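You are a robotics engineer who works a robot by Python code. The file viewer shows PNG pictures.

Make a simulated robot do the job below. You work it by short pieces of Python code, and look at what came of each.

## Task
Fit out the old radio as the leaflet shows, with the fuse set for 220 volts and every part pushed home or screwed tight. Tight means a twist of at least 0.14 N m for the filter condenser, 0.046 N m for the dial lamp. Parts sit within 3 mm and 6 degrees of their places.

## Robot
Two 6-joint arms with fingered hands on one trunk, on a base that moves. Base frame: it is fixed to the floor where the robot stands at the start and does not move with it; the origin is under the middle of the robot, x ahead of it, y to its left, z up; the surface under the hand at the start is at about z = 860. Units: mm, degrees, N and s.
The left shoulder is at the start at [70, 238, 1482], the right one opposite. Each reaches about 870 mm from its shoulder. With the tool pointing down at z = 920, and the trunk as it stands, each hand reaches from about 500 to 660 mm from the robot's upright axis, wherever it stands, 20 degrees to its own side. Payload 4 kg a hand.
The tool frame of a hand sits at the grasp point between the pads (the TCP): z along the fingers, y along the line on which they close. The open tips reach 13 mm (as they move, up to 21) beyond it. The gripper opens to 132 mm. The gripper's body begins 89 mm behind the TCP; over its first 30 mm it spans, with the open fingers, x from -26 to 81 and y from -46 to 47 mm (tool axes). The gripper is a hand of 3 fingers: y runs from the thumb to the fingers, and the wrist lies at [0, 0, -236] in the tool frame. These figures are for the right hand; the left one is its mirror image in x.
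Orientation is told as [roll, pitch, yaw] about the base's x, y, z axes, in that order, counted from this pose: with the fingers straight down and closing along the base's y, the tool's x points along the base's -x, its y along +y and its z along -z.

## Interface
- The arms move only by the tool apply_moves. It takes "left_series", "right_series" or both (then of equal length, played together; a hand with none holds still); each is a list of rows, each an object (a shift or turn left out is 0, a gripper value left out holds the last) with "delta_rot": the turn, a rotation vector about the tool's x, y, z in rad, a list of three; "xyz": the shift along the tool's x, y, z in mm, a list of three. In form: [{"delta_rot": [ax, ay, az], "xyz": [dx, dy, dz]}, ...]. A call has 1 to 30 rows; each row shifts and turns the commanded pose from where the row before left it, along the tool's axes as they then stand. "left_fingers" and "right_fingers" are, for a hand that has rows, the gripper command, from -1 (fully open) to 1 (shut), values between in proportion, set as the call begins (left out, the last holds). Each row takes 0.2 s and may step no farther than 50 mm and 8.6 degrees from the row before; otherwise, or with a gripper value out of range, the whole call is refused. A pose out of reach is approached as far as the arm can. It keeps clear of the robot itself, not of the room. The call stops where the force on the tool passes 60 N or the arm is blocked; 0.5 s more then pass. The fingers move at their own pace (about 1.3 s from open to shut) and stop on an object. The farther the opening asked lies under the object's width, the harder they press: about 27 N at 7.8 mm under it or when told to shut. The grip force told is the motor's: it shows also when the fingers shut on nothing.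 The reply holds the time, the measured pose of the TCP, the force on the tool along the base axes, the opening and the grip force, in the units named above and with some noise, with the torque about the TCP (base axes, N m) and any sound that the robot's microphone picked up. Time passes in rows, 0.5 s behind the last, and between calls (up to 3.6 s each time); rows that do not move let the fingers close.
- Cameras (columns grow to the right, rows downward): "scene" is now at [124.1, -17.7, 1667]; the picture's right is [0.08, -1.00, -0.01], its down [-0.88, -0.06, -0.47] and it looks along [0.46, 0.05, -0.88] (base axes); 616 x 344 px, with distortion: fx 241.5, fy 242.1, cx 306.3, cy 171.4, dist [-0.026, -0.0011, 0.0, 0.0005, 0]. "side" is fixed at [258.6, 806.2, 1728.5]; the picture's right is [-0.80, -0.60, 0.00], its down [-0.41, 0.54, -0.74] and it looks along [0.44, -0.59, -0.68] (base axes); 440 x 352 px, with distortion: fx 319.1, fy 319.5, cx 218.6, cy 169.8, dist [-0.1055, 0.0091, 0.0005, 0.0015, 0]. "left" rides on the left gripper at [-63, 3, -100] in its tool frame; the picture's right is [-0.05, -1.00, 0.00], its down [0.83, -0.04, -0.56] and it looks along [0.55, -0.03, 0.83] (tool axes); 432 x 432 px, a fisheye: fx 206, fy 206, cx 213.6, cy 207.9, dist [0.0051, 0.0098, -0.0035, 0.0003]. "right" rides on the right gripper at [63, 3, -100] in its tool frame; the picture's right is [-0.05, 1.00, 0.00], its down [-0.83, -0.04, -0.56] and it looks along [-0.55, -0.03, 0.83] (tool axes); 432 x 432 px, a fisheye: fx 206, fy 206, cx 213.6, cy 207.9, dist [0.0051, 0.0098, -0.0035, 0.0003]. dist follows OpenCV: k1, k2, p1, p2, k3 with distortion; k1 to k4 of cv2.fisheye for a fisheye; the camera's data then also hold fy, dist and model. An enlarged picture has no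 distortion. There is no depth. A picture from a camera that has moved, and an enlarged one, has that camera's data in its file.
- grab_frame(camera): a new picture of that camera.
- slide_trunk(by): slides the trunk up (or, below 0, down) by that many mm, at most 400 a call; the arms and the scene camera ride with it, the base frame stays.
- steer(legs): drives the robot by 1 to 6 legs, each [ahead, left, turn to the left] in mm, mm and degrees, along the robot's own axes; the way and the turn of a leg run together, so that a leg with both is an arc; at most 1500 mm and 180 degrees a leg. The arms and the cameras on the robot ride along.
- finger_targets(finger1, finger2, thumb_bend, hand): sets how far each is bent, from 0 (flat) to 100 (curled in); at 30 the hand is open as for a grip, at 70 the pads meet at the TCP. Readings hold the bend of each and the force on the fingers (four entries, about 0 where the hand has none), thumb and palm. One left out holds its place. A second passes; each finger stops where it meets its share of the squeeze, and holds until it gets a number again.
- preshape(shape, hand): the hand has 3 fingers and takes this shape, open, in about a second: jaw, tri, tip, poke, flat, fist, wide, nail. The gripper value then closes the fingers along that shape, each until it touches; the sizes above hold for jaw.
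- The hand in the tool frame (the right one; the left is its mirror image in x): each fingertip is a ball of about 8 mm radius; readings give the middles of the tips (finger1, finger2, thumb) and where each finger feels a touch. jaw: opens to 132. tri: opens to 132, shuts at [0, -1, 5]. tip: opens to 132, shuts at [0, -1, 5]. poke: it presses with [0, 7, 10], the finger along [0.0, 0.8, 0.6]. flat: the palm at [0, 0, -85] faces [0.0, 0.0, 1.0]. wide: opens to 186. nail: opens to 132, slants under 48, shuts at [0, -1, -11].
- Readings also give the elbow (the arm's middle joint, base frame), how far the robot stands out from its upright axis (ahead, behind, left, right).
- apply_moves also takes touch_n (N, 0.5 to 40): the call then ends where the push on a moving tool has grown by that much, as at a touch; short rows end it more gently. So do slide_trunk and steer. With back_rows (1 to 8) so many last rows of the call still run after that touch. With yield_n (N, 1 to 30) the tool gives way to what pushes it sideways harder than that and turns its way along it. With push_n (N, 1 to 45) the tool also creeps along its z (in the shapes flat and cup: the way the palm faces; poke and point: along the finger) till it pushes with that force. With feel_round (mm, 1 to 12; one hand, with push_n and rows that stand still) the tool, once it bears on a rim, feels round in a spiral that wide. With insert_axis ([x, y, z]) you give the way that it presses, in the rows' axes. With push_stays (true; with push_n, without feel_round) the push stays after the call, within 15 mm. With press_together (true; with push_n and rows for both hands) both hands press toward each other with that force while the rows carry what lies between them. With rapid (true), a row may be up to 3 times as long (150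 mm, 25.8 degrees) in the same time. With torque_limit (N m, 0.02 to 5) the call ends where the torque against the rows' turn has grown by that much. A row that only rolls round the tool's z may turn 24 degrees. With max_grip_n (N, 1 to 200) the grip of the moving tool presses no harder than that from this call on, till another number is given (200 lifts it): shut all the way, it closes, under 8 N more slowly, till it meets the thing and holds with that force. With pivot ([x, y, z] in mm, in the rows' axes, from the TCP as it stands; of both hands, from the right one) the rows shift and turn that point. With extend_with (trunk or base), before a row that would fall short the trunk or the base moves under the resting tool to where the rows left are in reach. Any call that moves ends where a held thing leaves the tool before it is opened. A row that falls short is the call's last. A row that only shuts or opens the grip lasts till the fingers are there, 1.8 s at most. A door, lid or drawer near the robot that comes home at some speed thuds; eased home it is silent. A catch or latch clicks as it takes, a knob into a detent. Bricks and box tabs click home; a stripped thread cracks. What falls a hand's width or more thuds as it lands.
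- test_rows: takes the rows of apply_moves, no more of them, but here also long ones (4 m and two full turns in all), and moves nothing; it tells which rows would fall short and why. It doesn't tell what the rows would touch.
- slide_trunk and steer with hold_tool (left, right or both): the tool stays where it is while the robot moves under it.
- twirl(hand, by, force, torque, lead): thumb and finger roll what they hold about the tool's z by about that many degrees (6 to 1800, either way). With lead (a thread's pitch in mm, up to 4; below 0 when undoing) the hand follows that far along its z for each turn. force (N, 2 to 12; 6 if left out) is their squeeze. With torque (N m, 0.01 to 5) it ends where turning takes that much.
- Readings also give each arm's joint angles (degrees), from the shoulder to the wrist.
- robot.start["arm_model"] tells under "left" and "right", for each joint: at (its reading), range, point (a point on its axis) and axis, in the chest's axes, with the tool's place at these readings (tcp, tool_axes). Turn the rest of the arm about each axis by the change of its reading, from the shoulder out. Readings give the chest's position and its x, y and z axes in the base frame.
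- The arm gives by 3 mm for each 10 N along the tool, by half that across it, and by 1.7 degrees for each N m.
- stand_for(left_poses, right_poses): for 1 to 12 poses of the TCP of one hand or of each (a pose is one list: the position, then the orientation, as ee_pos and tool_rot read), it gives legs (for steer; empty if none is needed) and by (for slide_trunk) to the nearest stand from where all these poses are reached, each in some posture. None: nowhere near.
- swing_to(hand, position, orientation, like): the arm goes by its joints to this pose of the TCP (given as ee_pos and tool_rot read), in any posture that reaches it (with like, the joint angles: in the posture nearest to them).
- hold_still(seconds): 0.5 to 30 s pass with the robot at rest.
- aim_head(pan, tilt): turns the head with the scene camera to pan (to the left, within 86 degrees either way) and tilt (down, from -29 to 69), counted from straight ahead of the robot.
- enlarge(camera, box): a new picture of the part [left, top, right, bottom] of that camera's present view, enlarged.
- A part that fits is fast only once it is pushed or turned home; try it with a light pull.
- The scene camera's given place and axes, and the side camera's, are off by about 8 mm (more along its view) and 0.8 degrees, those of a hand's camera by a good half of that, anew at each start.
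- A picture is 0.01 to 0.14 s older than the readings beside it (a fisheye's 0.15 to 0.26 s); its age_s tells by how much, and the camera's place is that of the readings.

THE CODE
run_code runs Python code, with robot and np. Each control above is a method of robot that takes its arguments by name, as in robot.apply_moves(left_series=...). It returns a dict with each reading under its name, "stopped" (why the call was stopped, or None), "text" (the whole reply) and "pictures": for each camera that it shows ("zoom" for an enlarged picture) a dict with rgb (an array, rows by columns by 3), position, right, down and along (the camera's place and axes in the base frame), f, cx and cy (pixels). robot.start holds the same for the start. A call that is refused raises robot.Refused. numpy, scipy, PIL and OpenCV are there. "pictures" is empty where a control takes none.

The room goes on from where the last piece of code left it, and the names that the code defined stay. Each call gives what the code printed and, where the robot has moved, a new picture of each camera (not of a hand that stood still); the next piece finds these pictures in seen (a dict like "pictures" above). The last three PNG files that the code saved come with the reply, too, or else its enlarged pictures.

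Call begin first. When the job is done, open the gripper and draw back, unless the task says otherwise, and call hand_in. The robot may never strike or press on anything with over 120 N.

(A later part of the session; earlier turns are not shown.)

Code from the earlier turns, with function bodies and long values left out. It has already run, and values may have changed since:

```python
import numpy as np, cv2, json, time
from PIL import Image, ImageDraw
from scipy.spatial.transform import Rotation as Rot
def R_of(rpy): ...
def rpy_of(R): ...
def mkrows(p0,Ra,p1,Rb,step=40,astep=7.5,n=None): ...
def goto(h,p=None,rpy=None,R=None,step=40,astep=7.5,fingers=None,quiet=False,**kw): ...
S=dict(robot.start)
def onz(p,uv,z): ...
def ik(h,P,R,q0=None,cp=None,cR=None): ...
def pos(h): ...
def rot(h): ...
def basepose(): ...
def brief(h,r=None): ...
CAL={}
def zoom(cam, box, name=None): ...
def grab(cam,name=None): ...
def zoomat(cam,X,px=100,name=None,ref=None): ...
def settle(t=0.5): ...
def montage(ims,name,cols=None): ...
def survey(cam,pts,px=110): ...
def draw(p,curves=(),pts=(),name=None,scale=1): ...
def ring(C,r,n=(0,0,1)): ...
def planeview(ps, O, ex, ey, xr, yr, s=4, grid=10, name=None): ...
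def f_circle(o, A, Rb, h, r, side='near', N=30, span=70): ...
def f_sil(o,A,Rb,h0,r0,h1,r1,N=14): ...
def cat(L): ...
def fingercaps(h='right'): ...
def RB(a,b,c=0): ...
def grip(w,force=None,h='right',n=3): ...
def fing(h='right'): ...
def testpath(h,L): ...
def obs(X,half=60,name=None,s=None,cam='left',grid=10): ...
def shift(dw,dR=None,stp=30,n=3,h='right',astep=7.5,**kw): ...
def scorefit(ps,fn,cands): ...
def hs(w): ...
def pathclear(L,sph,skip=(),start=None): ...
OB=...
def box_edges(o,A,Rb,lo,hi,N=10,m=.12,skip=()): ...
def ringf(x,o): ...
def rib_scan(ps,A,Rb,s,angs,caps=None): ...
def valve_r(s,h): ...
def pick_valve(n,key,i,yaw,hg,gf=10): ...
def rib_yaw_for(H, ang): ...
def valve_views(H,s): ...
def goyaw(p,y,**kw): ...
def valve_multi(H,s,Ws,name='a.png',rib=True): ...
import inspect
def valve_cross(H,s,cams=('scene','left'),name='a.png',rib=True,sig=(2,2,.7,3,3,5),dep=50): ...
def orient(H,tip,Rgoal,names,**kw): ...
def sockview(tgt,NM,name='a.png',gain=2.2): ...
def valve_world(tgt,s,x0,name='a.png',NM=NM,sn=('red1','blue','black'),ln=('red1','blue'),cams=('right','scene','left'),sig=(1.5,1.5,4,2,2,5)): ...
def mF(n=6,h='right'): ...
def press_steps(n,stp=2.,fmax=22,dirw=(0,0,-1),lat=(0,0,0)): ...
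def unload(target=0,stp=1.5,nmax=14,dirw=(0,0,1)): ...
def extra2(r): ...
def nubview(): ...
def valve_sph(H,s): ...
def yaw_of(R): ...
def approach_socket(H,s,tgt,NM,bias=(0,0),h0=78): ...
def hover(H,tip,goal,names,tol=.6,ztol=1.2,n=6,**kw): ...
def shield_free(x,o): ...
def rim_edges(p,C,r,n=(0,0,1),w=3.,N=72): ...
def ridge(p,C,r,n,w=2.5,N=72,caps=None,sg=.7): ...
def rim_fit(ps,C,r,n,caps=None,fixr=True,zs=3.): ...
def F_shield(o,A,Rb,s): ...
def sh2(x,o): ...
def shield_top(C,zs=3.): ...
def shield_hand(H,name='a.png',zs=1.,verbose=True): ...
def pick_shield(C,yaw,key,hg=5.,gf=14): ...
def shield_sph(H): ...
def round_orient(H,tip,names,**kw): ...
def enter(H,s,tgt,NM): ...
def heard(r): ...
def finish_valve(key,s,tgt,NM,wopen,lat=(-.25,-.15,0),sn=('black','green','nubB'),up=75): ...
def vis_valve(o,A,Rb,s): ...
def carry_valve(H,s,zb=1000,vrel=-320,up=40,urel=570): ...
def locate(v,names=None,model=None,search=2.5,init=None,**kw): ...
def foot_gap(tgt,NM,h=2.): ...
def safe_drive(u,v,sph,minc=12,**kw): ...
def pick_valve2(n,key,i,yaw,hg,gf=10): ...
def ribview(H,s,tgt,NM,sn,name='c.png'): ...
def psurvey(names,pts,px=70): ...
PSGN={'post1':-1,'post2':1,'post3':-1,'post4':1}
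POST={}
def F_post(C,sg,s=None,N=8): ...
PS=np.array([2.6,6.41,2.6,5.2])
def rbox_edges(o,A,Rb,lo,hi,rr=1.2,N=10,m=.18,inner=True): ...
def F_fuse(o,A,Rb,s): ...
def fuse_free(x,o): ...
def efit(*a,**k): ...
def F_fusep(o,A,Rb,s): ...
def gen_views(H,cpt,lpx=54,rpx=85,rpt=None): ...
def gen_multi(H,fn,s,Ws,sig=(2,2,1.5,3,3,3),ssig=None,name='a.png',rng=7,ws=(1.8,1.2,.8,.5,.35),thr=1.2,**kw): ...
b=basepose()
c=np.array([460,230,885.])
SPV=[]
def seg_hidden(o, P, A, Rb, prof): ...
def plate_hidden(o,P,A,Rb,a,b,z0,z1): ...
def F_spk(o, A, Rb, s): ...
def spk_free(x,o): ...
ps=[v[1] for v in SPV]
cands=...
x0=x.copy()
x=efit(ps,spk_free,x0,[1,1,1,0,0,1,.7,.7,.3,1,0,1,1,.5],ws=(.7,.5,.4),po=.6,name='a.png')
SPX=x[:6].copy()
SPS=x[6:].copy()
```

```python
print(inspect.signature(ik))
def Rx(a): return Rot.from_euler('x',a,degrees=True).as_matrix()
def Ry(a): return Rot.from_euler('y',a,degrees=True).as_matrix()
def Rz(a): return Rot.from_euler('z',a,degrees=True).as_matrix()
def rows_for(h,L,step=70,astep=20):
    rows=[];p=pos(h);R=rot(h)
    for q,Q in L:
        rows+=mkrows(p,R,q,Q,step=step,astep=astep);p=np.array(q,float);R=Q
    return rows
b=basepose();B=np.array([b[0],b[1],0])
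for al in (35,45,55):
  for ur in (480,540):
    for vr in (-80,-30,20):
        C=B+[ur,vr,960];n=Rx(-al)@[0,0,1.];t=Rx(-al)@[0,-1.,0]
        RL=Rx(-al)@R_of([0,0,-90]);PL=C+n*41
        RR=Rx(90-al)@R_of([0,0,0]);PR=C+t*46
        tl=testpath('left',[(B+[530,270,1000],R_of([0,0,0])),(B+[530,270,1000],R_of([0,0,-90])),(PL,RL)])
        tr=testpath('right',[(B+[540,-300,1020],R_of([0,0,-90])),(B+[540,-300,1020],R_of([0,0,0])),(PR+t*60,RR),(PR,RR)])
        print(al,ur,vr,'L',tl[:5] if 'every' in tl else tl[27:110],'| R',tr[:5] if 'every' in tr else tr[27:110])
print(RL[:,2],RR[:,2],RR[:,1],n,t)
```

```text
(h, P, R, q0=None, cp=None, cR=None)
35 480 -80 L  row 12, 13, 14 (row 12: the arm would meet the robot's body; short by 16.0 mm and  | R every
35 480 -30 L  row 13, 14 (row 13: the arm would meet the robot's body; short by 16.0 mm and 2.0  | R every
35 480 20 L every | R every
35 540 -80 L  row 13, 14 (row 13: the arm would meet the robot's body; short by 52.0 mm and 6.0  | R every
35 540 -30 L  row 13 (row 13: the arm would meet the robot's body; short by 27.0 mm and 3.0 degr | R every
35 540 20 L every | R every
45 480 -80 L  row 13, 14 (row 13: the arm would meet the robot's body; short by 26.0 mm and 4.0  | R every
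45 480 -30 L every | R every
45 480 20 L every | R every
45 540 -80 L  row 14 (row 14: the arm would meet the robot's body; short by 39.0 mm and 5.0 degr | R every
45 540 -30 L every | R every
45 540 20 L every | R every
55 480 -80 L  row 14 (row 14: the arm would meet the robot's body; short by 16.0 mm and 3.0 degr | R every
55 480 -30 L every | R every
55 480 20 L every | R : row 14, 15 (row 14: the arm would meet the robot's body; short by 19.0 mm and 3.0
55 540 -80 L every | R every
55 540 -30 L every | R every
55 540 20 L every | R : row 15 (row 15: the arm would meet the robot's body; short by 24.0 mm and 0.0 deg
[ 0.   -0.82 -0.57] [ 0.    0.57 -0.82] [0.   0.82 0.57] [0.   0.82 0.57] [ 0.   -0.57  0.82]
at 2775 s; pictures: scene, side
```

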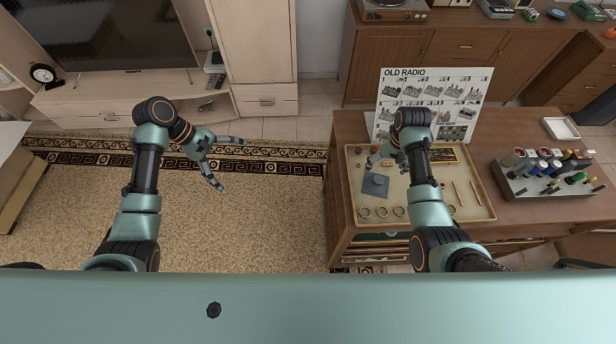

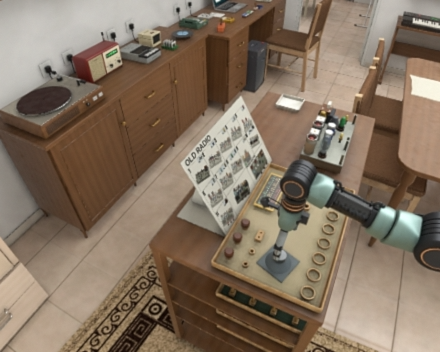

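```python
b=basepose();goyaw([b[0]+555,b[1]-330,1075],0);grip(30,n=3)
safe_drive(-70,-35,hs(30))
brief('left')
yl=-90+SPX[5];RLp=R_of([0,0,yl]);top=np.r_[SPX[:2],911.]
L=[(np.array([450,225,1040.]),R_of([0,0,0])),(np.array([455,230,1010.]),R_of([0,0,-60])),(top+[0,0,50],RLp)]
t=testpath('left',L+[(top+[0,0,-8],RLp)]);print(t)
if 'every' in t:
    for q,Q in L: goto('left',q,R=Q,quiet=True,step=25)
    grip(60,h='left',n=5);settle(1.);brief('left');fing('left');print(S['left_joint angles'])
    v=survey('left',[SPX[:3]+[0,0,20]],170)
    im=draw(v[1],[ring(top,19.4),ring(SPX[:3]+[0,0,3],39)]);Image.fromarray(im).save('a.png')
```

```text
drive clear [('vn_blue', 52.1), ('condA', 74.9), ('condB', 75.9)]
base [-62.01 -36.43   0.4 ]
left t 2788.4 pos [ 425.9  186.3 1074.1] rot [-15.8  25.4  56.3] F [ 0.1 -0.4 -1.3] M [-0.03 -0.01  0.03] w 131.7 g 0.1 stop None
every row is in reach
left t 2798.7 pos [456.7 230.9 960. ] rot [   0.3    0.  -105.5] F [ 0.2 -0.2  0.6] M [-0.01  0.03 -0.01] w 59.8 g 0.1 stop None
jaw w 59.8 bend [52.0, 52.0, 52.0] tips [[-12.2, 38.5, 5.1], [11.9, 37.9, 5.4], [-0.4, -39.4, 4.2]] ff [0.1, 0.1, 0.1, 0.1, 0.1, 0.1] g 0.1
[19.3, 6.2, 0.0, 76.2, 6.8, -95.3, -17.4]
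at 2799 s; pictures: scene, right, left, side, a.png
```

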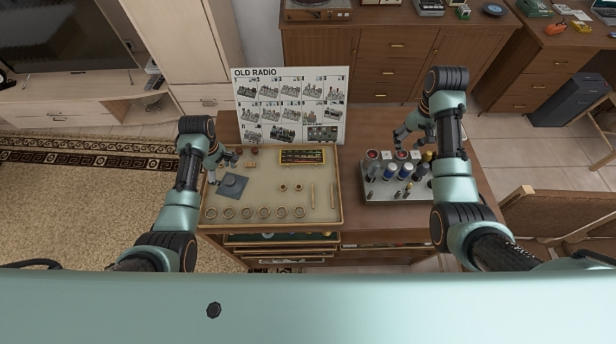

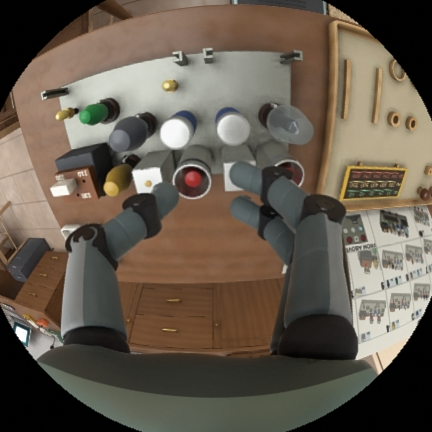

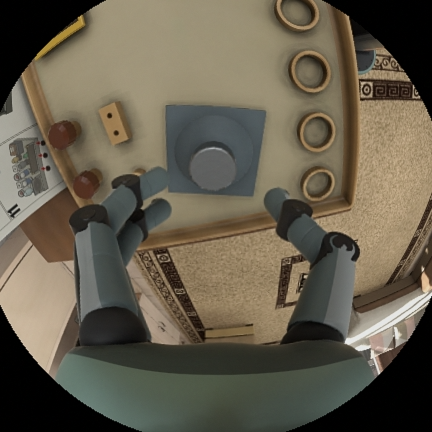

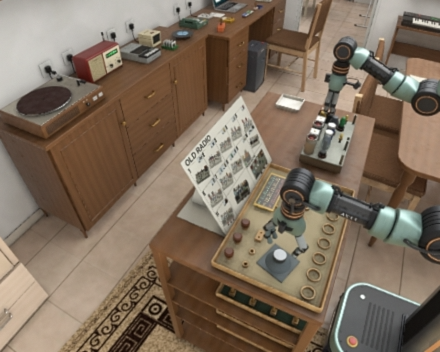

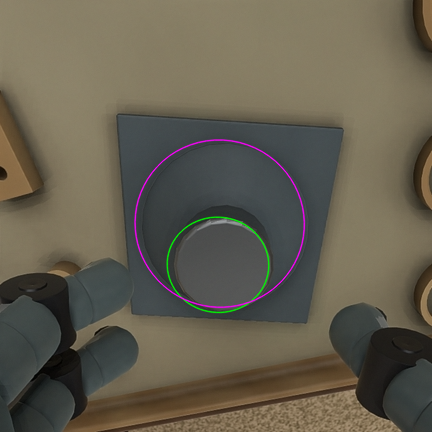

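```python
def lfit(name=None,x0=None):
    v=survey('left',[SPX[:3]+[0,0,20]],170);p=v[1]
    x0=np.r_[SPX,SPS] if x0 is None else x0
    cands=[x0+np.r_[i,j,k,np.zeros(11)] for i in np.arange(-6,6.1,1.5) for j in np.arange(-6,6.1,1.5) for k in (-9,-6,-3,0)]
    P0=spk_free(x0,p['position'])[0];P0=P0[np.linalg.norm(P0-x0[:3],axis=1)<200]
    c=scorefit([p],lambda c,o:(P0+(c-x0)[:3],),cands)
    x=efit([p],spk_free,c,[3,3,3,0,0,1]+[0]*8,ws=(2,1.2,.7,.5),name=name);return x,pos('left'),rot('left')
SPS[:]=[47.1,47.1,3.3,39.1,16.5,25.5,45.2,19.4];SPX[2]=866.
LF=[lfit('a.png')]
for y in (yl+90,yl+170,yl+90,yl):
    goto('left',top+[0,0,50],[0,0,y],quiet=True);settle(1.2)
    if y==yl+170 or y==yl or len(LF)==1: LF.append(lfit('b.png'))
A_=np.vstack([np.hstack([np.eye(3),-R]) for x,P,R in LF]);y_=np.concatenate([x[:3] for x,P,R in LF])
A_=np.vstack([A_,np.r_[0,0,3,0,0,0]]);y_=np.r_[y_,3*866.]
sol=np.linalg.lstsq(A_,y_,rcond=None)[0];print('speaker',sol[:3],'camera offset in tool',sol[3:],(A_@sol-y_).round(1))
```

```text
efit [457.74 233.71 862.75   0.     0.   -15.71]
efit [456.29 228.64 862.77   0.     0.   -15.82]
efit [459.29 226.47 861.49   0.     0.   -15.93]
efit [458.09 233.21 863.27   0.     0.   -15.75]
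speaker [459.11 230.   866.  ] camera offset in tool [-2.86  1.99 -3.43] [ 0.2 -0.4 -0.2 -0.5  0.3 -0.2  0.4  0.1  1.1 -0.1  0.1 -0.7 -0. ]
at 2814 s; pictures: scene, left, side, a.png, b.png
```

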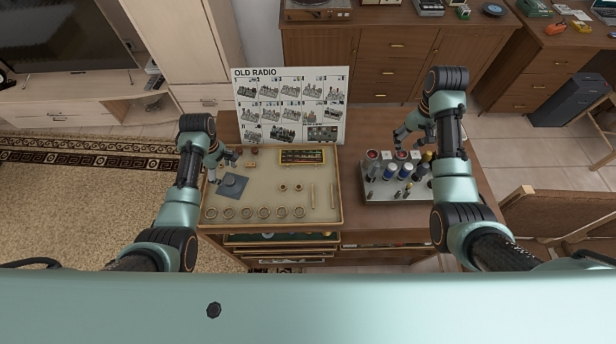

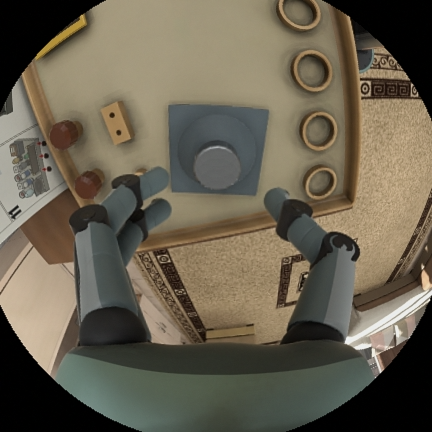

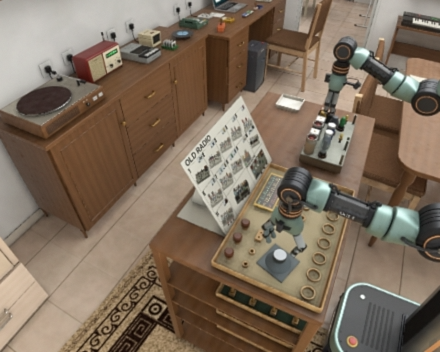

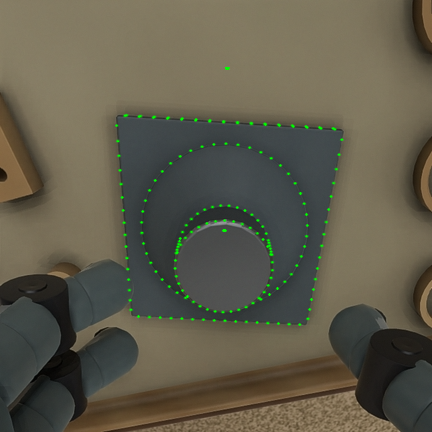

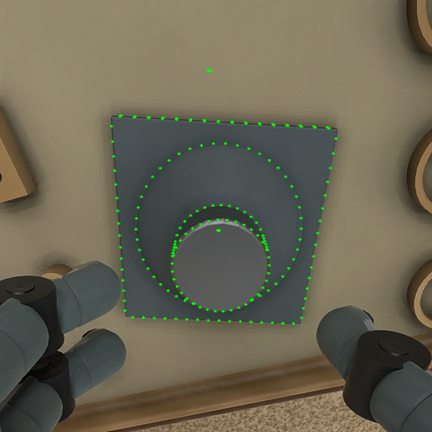

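```python
DL=sol[3:].copy()
def lspk(name=None):
    x0=np.r_[SPX,SPS];x0[:3]=np.array([459.1,230,866.])-rot('left')@DL
    v=survey('left',[x0[:3]+[0,0,20]],200);p=v[1]
    x=efit([p],spk_free,x0,[3,3,2,0,0,1]+[0]*8,ws=(3,2,1.2,.7,.5),name=name,caps=fingercaps('left'),verbose=False);X=x[:3]+rot('left')@DL;return X,x[5]
off=RLp[:,1]*1.6+[0,0,-39.7]
for dz,n_ in ((22,2),(0,4)):
    for i in range(n_):
        X,a_=lspk('a.png');e=X-off+[0,0,dz]-pos('left');print(e.round(2),a_)
        if np.linalg.norm(e)<.9: break
        r=shift(e*(1 if np.linalg.norm(e)>2.5 else .6),stp=6,n=4,h='left',**(dict(touch_n=3) if np.linalg.norm(e)>5 else {}))
        if r['stopped']: brief('left');raise SystemExit
F0=mF(10,'left');print('F0',F0)
X,a_=lspk('a.png');HL=(rot('left').T@(X-pos('left')),rot('left').T@RB(0,0,a_));print(HL[0])
grip(None,20,h='left',n=18);brief('left');fing('left')
r=shift([0,0,20],stp=2.5,n=4,h='left');F1=mF(12,'left');print('weight',F1-F0);brief('left');fing('left')
Image.fromarray(zoom('left',[110,60,320,270])['rgb']).save('b.png')
```

```text
[ -4.18  -0.87 -32.38] -15.75573593814391
[ 0.46 -0.51 -0.24] -15.865238498038154
[  0.46  -0.51 -22.25] -15.867731823810093
[ 1.33  1.26 -1.5 ] -16.020941383282906
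[-0.46 -0.1  -0.09] -15.85526904452863
F0 [ 0.27 -0.1  -0.09]
[ 0.01  1.25 39.78]
left t 2827.3 pos [457.2 230.  904.3] rot [  -0.3   -0.2 -106. ] F [0.9 0.4 0.7] M [-0.01 -0.04  0.02] w 30.9 g 20.5 stop None
jaw w 30.9 bend [61.0, 60.0, 61.0] tips [[-12.2, 23.9, 5.0], [12.1, 23.6, 4.8], [1.1, -22.7, 4.4]] ff [9.1, 9.1, 0.0, 0.0, 17.8, 0.0] g 20.5
weight [-0.22 -0.04 -2.53]
left t 2832.3 pos [458.  229.3 925.7] rot [  -0.4   -0.2 -105.8] F [ 0.  -0.5 -2.9] M [-0.02  0.    0.01] w 29.5 g 19.7 stop None
jaw w 29.5 bend [61.0, 60.0, 62.0] tips [[-12.2, 23.9, 5.0], [12.1, 23.6, 4.8], [1.1, -22.7, 4.4]] ff [9.4, 9.0, 0.1, 0.1, 17.9, 0.0] g 19.7
at 2832 s; pictures: scene, left, side, a.png, b.png
```

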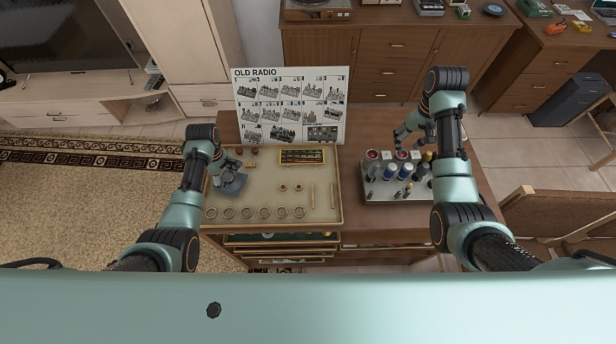

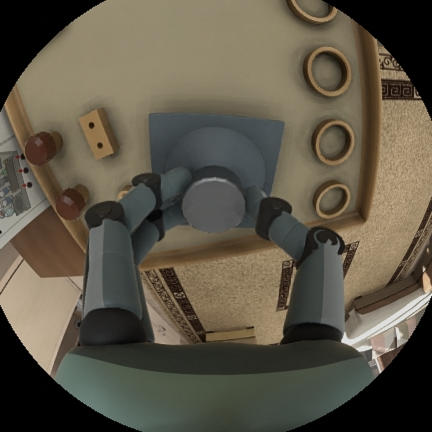

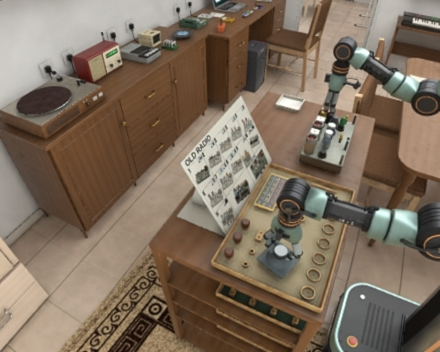

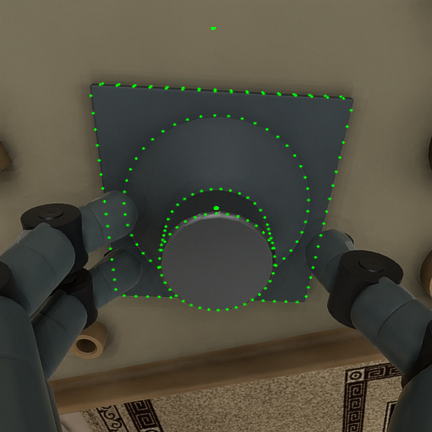

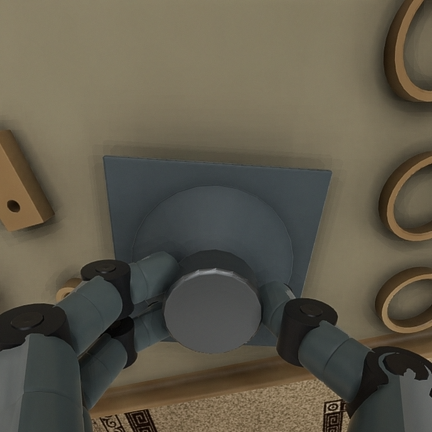

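```python
for k in ('t_spk','t_spkc'): OB.pop(k,None)
b=basepose();B=np.array([b[0],b[1],0]);al=45
CH=B+[510,-5,955];nH=Rx(-al)@[0,0,1.];tH=Rx(-al)@[0,-1.,0]
RL=Rx(-al)@R_of([0,0,-90]);PL=CH-RL@HL[0]
RR=Rx(90-al)@R_of([0,0,0])
LL=[(pos('left')+[0,0,65],rot('left')),(np.array([455,200,995.]),R_of([0,0,-90])),(PL,RL)]
print(testpath('left',LL))
for q,Q in LL: goto('left',q,R=Q,quiet=True,step=15,astep=4)
settle(1.);brief('left');fing('left')
LR=[(np.array([450,-300,1085.]),Rx(20)@R_of([0,0,0])),(CH+tH*150,RR)]
t=testpath('right',LR+[(CH+tH*46,RR)]);c=pathclear(LR+[(CH+tH*46,RR)],hs(40));print(t,c)
if 'every' in t and c[0][1]>15:
    for q,Q in LR: goto('right',q,R=Q,quiet=True,step=20)
    settle(1.);brief('right')
    z=zoomat('right',CH,140);Image.fromarray(z['rgb']).save('a.png')
```

```text
every row is in reach
left t 2840.1 pos [447.9 -15.2 982.9] rot [  0.3 -44.9 -90.2] F [ 0.2 -0.6 -1.8] M [ 0.05 -0.05  0.01] w 29.7 g 20.1 stop None
jaw w 29.7 bend [61.0, 60.0, 62.0] tips [[-12.2, 23.9, 5.0], [12.1, 23.6, 4.8], [1.1, -22.7, 4.4]] ff [9.0, 10.0, 0.0, 0.0, 17.8, 0.0] g 20.1
every row is in reach [('vn_blue', 42.0), ('v_blue', 66.0), ('condA', 75.8)]
right t 2845.0 pos [ 449.4 -148.5 1063. ] rot [45.   0.   0.2] F [ 0.1 -0.7  0.5] M [ 0.01 -0.   -0.04] w 30.1 g 0.0 stop None
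at 2845 s; pictures: scene, right, left, side, a.png
```

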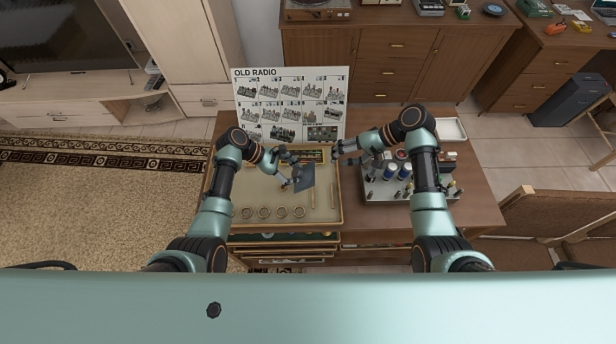

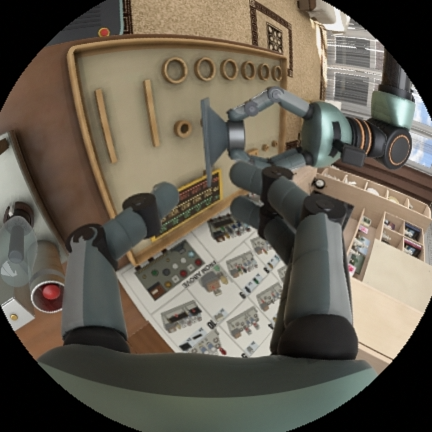

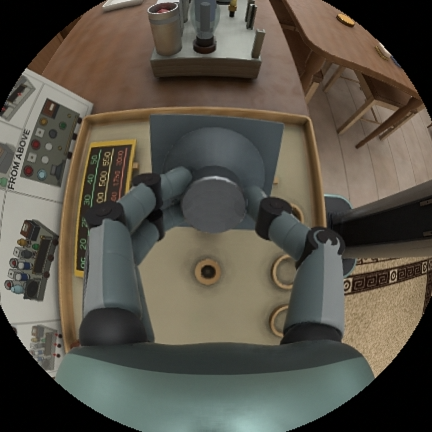

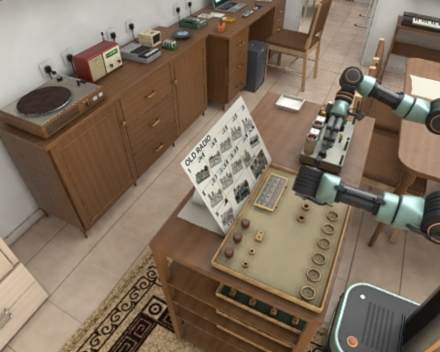

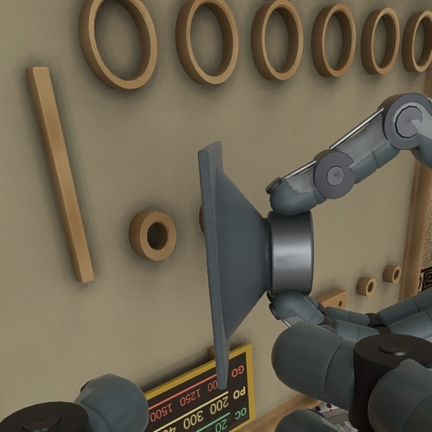

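```python
Rv=Rx(62)@R_of([0,0,0]);q=CH+tH*95-nH*62+[10,0,0]
LR=[(q,Rv)];t=testpath('right',LR);c=pathclear(LR,hs(32));print(q,t,c)
if 'every' in t and c[0][1]>12:
    goto('right',q,R=Rv,quiet=True,step=15);settle(1.)
    z=zoomat('right',CH,130);Image.fromarray(np.clip((z['rgb']/255.)**.6*255*1.2,0,255).astype(np.uint8)).save('a.png')
    ex=np.cross(tH,-nH)
    im=planeview([z],CH,ex,tH,[-55,55],[-55,55],s=6,grid=0);Image.fromarray(np.clip((im/255.)**.6*255*1.2,0,255).astype(np.uint8)).save('b.png')
```

```text
[ 457.99 -152.45  978.33] every row is in reach [('vn_blue', -20.9), ('v_blue', 2.8), ('sh_red1', 29.9)]
at 2845 s; pictures: scene, side
```

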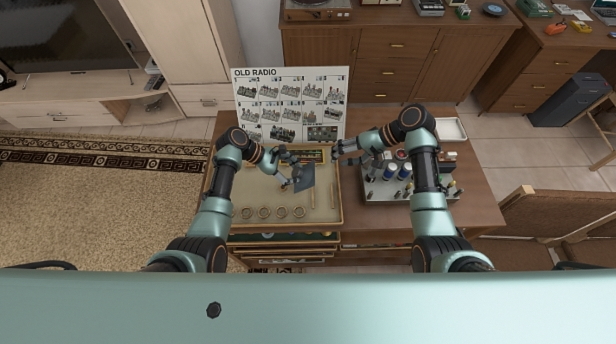

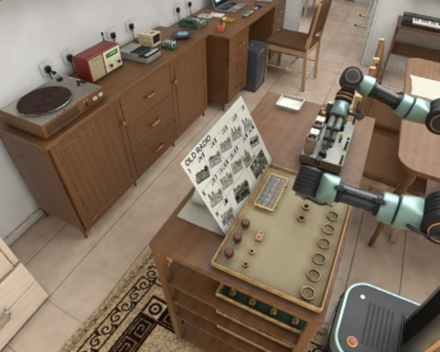

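```python
RL2=Rx(-72)@R_of([0,0,-90]);C2=CH+[0,0,15];PL2=C2-RL2@HL[0]
t=testpath('left',[(PL2,RL2)]);print(t)
if 'every' in t:
    goto('left',PL2,R=RL2,quiet=True,step=15,astep=3);settle(1.);fing('left')
    z=zoomat('right',C2,130);Image.fromarray(np.clip((z['rgb']/255.)**.6*255*1.2,0,255).astype(np.uint8)).save('a.png')
    n2=Rx(-72)@[0,0,1.];t2=Rx(-72)@[0,-1.,0];ex=np.cross(t2,-n2)
    im=planeview([z],C2,ex,t2,[-55,55],[-55,55],s=6,grid=0);Image.fromarray(np.clip((im/255.)**.6*255*1.2,0,255).astype(np.uint8)).save('b.png')
    goto('left',PL,R=RL,quiet=True,step=15,astep=3);settle(1.);brief('left')
```

```text
every row is in reach
jaw w 29.7 bend [61.0, 60.0, 62.0] tips [[-12.2, 23.9, 5.0], [12.2, 25.2, 5.4], [1.1, -22.7, 4.4]] ff [8.8, 10.4, 0.1, 0.0, 17.7, 0.1] g 20.2
left t 2852.4 pos [448.1 -12.5 984.5] rot [ -0.1 -45.1 -89.8] F [ 0.3  0.2 -2.7] M [ 0.04 -0.01  0.01] w 30.0 g 19.5 stop None
at 2852 s; pictures: scene, side, a.png, b.png
```

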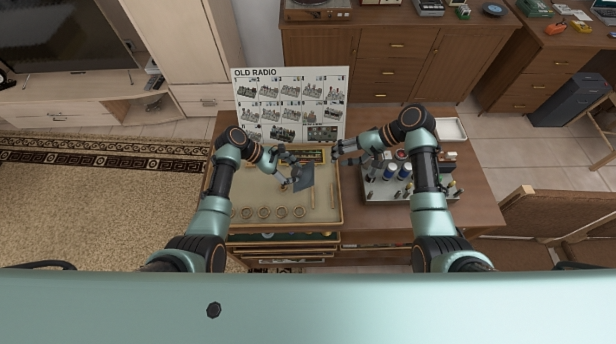

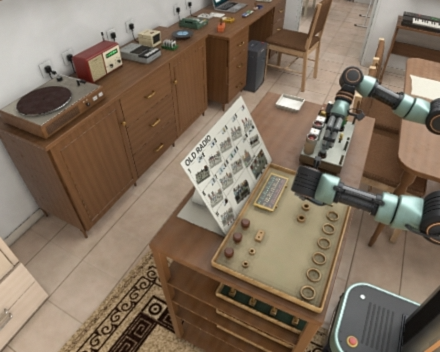

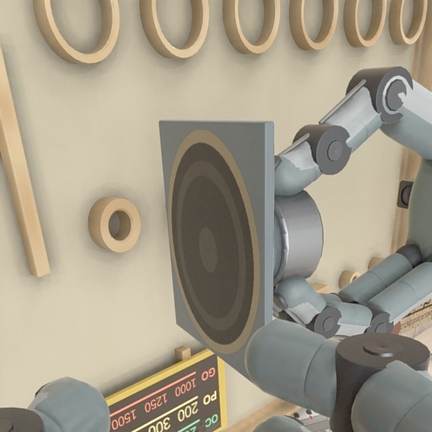

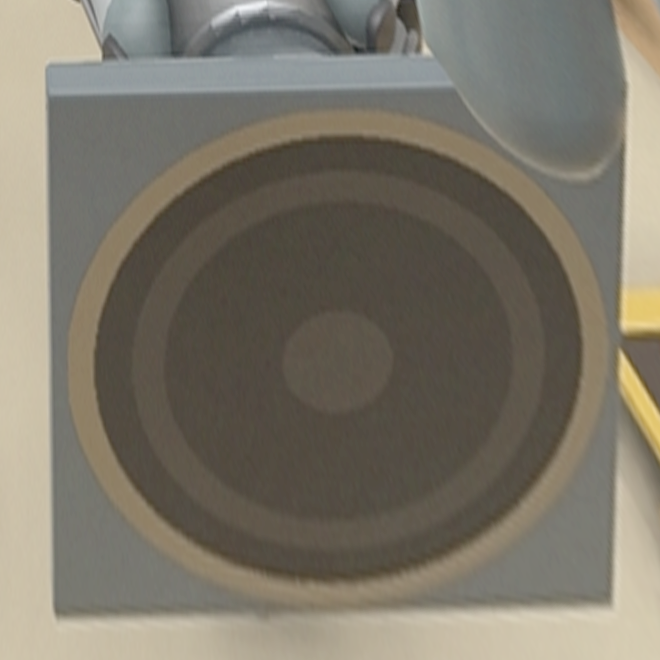

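```python
for al in (75,83,90):
  for ur in (480,520,560):
    out=[]
    for vr in (-90,-130,-170):
        C=B+[ur,vr,985];n=Rx(-al)@[0,0,1.];t=Rx(-al)@[0,-1.,0]
        RL_=Rx(-al)@R_of([0,0,-90]);PL_=C+n*41
        RR_=Rx(97-al)@R_of([0,0,0]);PR_=C+t*46
        tl=testpath('left',[(PL_,RL_)])
        tr=testpath('right',[(PR_+t*45,RR_),(PR_,RR_)])
        out.append((vr,'ok' if 'every' in tl else tl[tl.find('(row'):][7:60],'ok' if 'every' in tr else tr[tr.find('(row'):][7:60]))
    print(al,ur,out)
```

```text
75 480 [(-90, 'ok', " the arm would meet the robot's body; short by 44.0 m"), (-130, 'ok', 'ok'), (-170, " the arm would meet the robot's body; short by 7.0 mm", 'ok')]
75 520 [(-90, 'ok', 'ok'), (-130, 'ok', 'ok'), (-170, 'ok', 'ok')]
75 560 [(-90, ' the arm is stretched; short by 14.0 mm and 5.0 degre', 'ok'), (-130, ' the arm is stretched; short by 22.0 mm and 5.0 degre', 'ok'), (-170, ' the arm is stretched; short by 35.0 mm and 6.0 degre', 'ok')]
83 480 [(-90, 'ok', " the arm would meet the robot's body; short by 12.0 m"), (-130, 'ok', ' joint 5 at its end (1 is at the shoulder); short by '), (-170, 'ok', ' joint 5 at its end (1 is at the shoulder); short by ')]
83 520 [(-90, ' the arm is stretched; short by 8.0 mm and 4.0 degree', " the arm would meet the robot's body; short by 5.0 mm"), (-130, ' the arm is stretched; short by 15.0 mm and 5.0 degre', 'ok'), (-170, ' the arm is stretched; short by 27.0 mm and 6.0 degre', 'ok')]
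83 560 [(-90, ' the arm is stretched; short by 27.0 mm and 11.0 degr', " the arm would meet the robot's body; short by 44.0 m"), (-130, ' the arm is stretched; short by 39.0 mm and 12.0 degr', 'ok'), (-170, ' the arm is stretched; short by 54.0 mm and 12.0 degr', 'ok')]
90 480 [(-90, ' the arm is stretched; short by 7.0 mm and 4.0 degree', " the arm would meet the robot's body; short by 20.0 m"), (-130, ' the arm is stretched; short by 14.0 mm and 5.0 degre', " the arm would meet the robot's body; short by 13.0 m"), (-170, ' the arm is stretched; short by 23.0 mm and 7.0 degre', ' joint 5 at its end (1 is at the shoulder); short by ')]
90 520 [(-90, ' joint 3 at its end (1 is at the shoulder); short by ', " the arm would meet the robot's body; short by 12.0 m"), (-130, ' the arm is stretched; short by 31.0 mm and 12.0 degr', " the arm would meet the robot's body; short by 6.0 mm"), (-170, ' the arm is stretched; short by 45.0 mm and 13.0 degr', 'ok')]
90 560 [(-90, ' the arm is stretched; short by 5.0 mm and 2.0 degree', " the arm would meet the robot's body; short by 17.0 m"), (-130, ' the arm is stretched; short by 9.0 mm and 3.0 degree', " the arm would meet the robot's body; short by 42.0 m"), (-170, ' the arm is stretched; short by 14.0 mm and 4.0 degre', 'ok')]
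at 2852 s; pictures: scene, side
```

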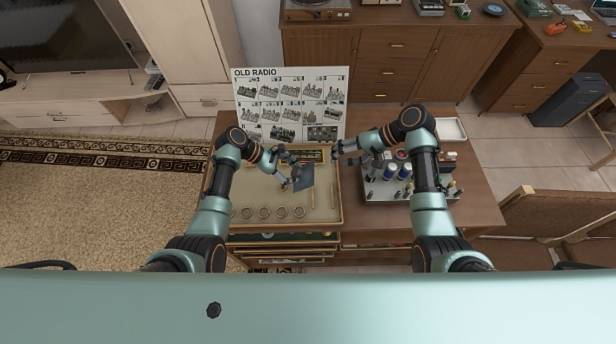

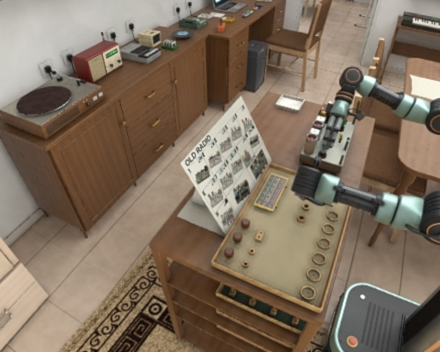

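```python
def hpose(al,psi,C,pre=7):
    Q=Rz(psi);n=Q@Rx(-al)@[0,0,1.];t=Q@Rx(-al)@[0,-1.,0]
    RL_=Q@Rx(-al)@R_of([0,0,-90]);RR_=Q@Rx(90+pre-al)@R_of([0,0,0]);return C-RL_@HL[0],RL_,C+t*46,RR_,n,t
for al in (88,):
 for psi in (20,35,50):
  for ur,z in ((540,960),(580,960),(560,990)):
    out=[]
    for vr in (-110,-150,-190):
        PL_,RL_,PR_,RR_,n,t=hpose(al,psi,B+[ur,vr,z])
        tl=testpath('left',[(PL_,RL_)])
        tr=testpath('right',[(PR_+t*45,RR_),(PR_,RR_)])
        out.append((vr,'ok' if 'every' in tl else tl[tl.find('(row'):][12:40],'ok' if 'every' in tr else tr[tr.find('(row'):][12:40]))
    print(al,psi,ur,z,out)
```

```text
88 20 540 960 [(-110, 'arm is stretched; short by 4', "arm would meet the robot's b"), (-150, 'arm is stretched; short by 1', 'ok'), (-190, "arm would meet the robot's b", 'ok')]
88 20 580 960 [(-110, 'arm is stretched; short by 2', 'ok'), (-150, 'arm is stretched; short by 3', 'ok'), (-190, 'arm is stretched; short by 4', 'ok')]
88 20 560 990 [(-110, 'ok', "arm would meet the robot's b"), (-150, 'ok', 'ok'), (-190, "arm would meet the robot's b", 'ok')]
88 35 540 960 [(-110, "arm would meet the robot's b", "arm would meet the robot's b"), (-150, "arm would meet the robot's b", 'ok'), (-190, "arm would meet the robot's b", 'ok')]
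88 35 580 960 [(-110, 'ok', 'ok'), (-150, "arm would meet the robot's b", 'ok'), (-190, "arm would meet the robot's b", 'ok')]
88 35 560 990 [(-110, "arm would meet the robot's b", 'ok'), (-150, "arm would meet the robot's b", 'ok'), (-190, "arm would meet the robot's b", 'ok')]
88 50 540 960 [(-110, "arm would meet the robot's b", "arm would meet the robot's b"), (-150, "arm would meet the robot's b", 'ok'), (-190, "arm would meet the robot's b", 'ok')]
88 50 580 960 [(-110, "arm would meet the robot's b", 'ok'), (-150, "arm would meet the robot's b", 'ok'), (-190, "arm would meet the robot's b", 'ok')]
88 50 560 990 [(-110, "arm would meet the robot's b", 'ok'), (-150, "arm would meet the robot's b", 'ok'), (-190, "arm would meet the robot's b", 'ok')]
at 2852 s; pictures: scene, side
```

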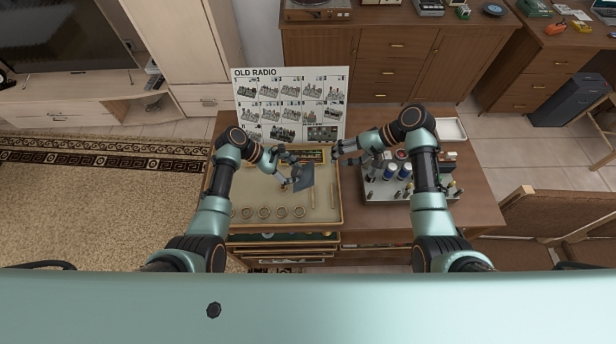

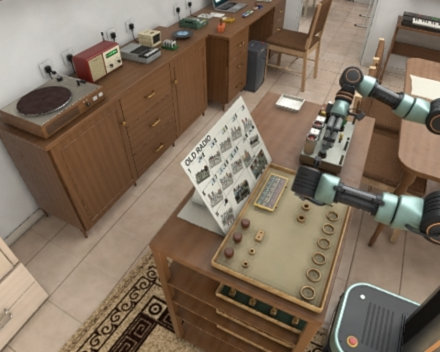

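```python
import time, inspect
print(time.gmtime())
print(brief())
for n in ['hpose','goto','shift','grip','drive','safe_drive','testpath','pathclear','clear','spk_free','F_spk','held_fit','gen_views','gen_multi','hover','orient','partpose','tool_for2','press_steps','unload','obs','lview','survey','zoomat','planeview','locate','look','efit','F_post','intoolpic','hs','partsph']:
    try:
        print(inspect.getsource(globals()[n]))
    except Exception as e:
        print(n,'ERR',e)
```

```text
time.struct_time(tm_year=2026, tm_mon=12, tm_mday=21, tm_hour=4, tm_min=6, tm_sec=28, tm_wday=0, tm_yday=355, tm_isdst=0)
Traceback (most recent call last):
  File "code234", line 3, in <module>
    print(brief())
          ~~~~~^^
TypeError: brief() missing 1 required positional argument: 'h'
at 2852 s; pictures: none, as the robot has not moved
```

```python
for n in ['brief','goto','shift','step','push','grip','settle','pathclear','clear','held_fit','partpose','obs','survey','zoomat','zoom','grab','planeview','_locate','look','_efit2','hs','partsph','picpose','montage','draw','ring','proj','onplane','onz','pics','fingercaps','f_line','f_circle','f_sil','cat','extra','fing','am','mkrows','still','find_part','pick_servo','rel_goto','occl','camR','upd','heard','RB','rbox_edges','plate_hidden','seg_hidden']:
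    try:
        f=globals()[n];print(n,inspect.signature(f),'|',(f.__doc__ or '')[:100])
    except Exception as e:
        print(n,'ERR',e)
print(OB if len(str(OB))<3000 else str(OB)[:3000])
print(HL,SPS,PS,POST,PSGN)
print(S.keys())
print(pos('left'),rpy_of(rot('left')),pos('right'),rpy_of(rot('right')),basepose())
a=grab('scene');b=grab('side');c=grab('left');d=grab('right')
from PIL import Image
Image.fromarray(a['rgb']).resize((1232,688)).save('a.png');Image.fromarray(b['rgb']).resize((880,704)).save('b.png');Image.fromarray(np.hstack([c['rgb'],d['rgb']])).save('c.png')
```

```text
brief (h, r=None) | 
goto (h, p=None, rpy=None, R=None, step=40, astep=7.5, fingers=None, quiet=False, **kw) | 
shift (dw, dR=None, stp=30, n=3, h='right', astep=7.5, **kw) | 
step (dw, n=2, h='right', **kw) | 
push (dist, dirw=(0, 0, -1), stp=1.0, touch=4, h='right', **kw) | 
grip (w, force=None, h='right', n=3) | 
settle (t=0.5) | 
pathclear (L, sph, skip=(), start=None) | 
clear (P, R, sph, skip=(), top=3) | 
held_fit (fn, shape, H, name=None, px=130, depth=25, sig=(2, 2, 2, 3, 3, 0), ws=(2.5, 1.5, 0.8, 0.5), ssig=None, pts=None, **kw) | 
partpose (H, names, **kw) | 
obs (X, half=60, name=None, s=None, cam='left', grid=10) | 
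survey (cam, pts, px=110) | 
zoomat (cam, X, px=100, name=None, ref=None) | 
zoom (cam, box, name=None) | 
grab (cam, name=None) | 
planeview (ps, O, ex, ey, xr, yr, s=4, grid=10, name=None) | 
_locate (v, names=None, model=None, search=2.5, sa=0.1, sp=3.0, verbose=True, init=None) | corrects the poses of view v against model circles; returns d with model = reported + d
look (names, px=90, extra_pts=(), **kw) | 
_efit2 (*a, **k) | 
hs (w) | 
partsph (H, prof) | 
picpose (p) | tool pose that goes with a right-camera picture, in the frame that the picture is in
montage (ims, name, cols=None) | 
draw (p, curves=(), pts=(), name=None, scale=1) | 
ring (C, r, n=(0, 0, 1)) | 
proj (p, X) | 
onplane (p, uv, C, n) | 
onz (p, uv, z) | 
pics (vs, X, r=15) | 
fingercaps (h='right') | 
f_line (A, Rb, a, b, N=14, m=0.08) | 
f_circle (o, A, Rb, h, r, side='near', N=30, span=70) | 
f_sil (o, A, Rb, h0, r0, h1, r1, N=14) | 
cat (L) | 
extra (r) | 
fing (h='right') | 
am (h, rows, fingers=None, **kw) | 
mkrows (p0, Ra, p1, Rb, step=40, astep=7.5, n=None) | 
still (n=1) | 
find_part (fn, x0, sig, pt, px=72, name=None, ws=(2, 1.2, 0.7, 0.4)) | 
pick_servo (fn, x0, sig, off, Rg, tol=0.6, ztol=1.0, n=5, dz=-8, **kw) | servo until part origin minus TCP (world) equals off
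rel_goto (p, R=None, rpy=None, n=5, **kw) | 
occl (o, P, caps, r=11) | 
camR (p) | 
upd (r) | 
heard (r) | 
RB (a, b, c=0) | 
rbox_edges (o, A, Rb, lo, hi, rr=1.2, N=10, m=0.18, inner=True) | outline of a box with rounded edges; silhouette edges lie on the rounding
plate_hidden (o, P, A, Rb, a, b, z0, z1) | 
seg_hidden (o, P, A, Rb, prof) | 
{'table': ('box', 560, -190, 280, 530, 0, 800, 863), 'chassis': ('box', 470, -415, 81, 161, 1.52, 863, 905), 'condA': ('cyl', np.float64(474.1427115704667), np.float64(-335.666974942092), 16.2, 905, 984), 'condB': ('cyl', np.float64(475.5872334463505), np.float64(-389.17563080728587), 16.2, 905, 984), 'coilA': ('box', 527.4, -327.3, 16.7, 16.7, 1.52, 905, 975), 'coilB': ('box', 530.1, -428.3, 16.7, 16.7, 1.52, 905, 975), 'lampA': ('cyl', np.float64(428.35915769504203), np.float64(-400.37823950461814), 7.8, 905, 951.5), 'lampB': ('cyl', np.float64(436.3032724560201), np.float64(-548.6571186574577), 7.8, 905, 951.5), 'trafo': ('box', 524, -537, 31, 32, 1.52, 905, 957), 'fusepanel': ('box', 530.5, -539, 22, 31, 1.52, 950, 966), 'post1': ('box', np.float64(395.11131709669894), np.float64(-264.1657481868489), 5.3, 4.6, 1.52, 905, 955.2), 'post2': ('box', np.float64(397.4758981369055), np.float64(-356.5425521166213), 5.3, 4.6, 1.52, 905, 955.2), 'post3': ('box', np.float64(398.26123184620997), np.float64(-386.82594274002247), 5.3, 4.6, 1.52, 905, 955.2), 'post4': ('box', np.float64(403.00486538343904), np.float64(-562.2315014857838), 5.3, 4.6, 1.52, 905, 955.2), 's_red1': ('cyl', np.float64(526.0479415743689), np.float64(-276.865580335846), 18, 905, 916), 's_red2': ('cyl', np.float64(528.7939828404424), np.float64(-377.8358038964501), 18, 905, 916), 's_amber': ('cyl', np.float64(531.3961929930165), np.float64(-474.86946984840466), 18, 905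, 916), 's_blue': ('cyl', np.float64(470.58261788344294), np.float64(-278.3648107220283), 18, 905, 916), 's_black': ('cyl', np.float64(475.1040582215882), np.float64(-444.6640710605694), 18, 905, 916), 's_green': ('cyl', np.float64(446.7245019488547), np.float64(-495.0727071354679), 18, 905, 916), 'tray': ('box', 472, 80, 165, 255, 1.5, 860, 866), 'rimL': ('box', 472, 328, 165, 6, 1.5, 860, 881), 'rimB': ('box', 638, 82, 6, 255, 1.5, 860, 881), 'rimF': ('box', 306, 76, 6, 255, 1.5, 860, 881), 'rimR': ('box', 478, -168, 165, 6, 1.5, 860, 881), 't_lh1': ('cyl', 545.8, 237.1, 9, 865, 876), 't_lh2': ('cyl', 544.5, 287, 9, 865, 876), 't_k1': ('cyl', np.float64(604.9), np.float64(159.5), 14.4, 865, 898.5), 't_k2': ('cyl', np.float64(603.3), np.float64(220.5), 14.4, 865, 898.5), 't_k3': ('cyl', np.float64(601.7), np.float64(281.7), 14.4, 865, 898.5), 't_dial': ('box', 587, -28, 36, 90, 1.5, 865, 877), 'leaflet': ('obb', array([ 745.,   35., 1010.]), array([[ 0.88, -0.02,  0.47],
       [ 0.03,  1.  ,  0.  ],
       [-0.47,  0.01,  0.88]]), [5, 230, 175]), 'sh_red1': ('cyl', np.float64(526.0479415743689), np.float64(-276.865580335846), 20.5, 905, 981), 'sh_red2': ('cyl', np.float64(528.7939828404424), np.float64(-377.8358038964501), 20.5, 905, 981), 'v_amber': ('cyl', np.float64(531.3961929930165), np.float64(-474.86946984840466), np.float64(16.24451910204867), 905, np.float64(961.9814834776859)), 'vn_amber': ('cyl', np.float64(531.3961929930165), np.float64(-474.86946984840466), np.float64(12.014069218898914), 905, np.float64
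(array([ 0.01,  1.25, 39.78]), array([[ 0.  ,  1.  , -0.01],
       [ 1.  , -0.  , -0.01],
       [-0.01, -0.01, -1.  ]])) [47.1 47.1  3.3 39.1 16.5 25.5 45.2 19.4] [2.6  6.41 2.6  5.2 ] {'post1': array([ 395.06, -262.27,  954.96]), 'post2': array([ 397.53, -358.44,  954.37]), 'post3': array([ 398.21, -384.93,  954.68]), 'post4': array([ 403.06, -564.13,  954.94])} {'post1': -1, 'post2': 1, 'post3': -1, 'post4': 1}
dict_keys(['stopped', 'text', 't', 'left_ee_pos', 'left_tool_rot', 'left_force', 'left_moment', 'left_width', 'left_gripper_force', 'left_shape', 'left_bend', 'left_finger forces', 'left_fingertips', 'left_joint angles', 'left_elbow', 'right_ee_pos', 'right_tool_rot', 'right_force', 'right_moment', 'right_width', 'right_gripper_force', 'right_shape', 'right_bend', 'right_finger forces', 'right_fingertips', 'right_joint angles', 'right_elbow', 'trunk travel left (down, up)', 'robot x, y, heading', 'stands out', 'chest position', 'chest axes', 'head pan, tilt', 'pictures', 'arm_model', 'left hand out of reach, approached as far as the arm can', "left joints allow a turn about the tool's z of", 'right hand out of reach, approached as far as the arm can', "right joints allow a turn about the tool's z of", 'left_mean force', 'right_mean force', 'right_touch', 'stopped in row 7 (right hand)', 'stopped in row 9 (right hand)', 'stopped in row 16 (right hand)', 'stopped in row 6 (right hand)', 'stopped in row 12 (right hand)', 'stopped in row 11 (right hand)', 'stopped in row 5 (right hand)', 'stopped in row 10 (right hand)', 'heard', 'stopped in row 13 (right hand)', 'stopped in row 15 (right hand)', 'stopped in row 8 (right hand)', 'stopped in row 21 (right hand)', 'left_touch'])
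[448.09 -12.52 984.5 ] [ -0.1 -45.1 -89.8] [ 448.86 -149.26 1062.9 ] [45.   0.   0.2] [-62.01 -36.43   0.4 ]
at 2852 s; pictures: a.png, b.png, c.png
```

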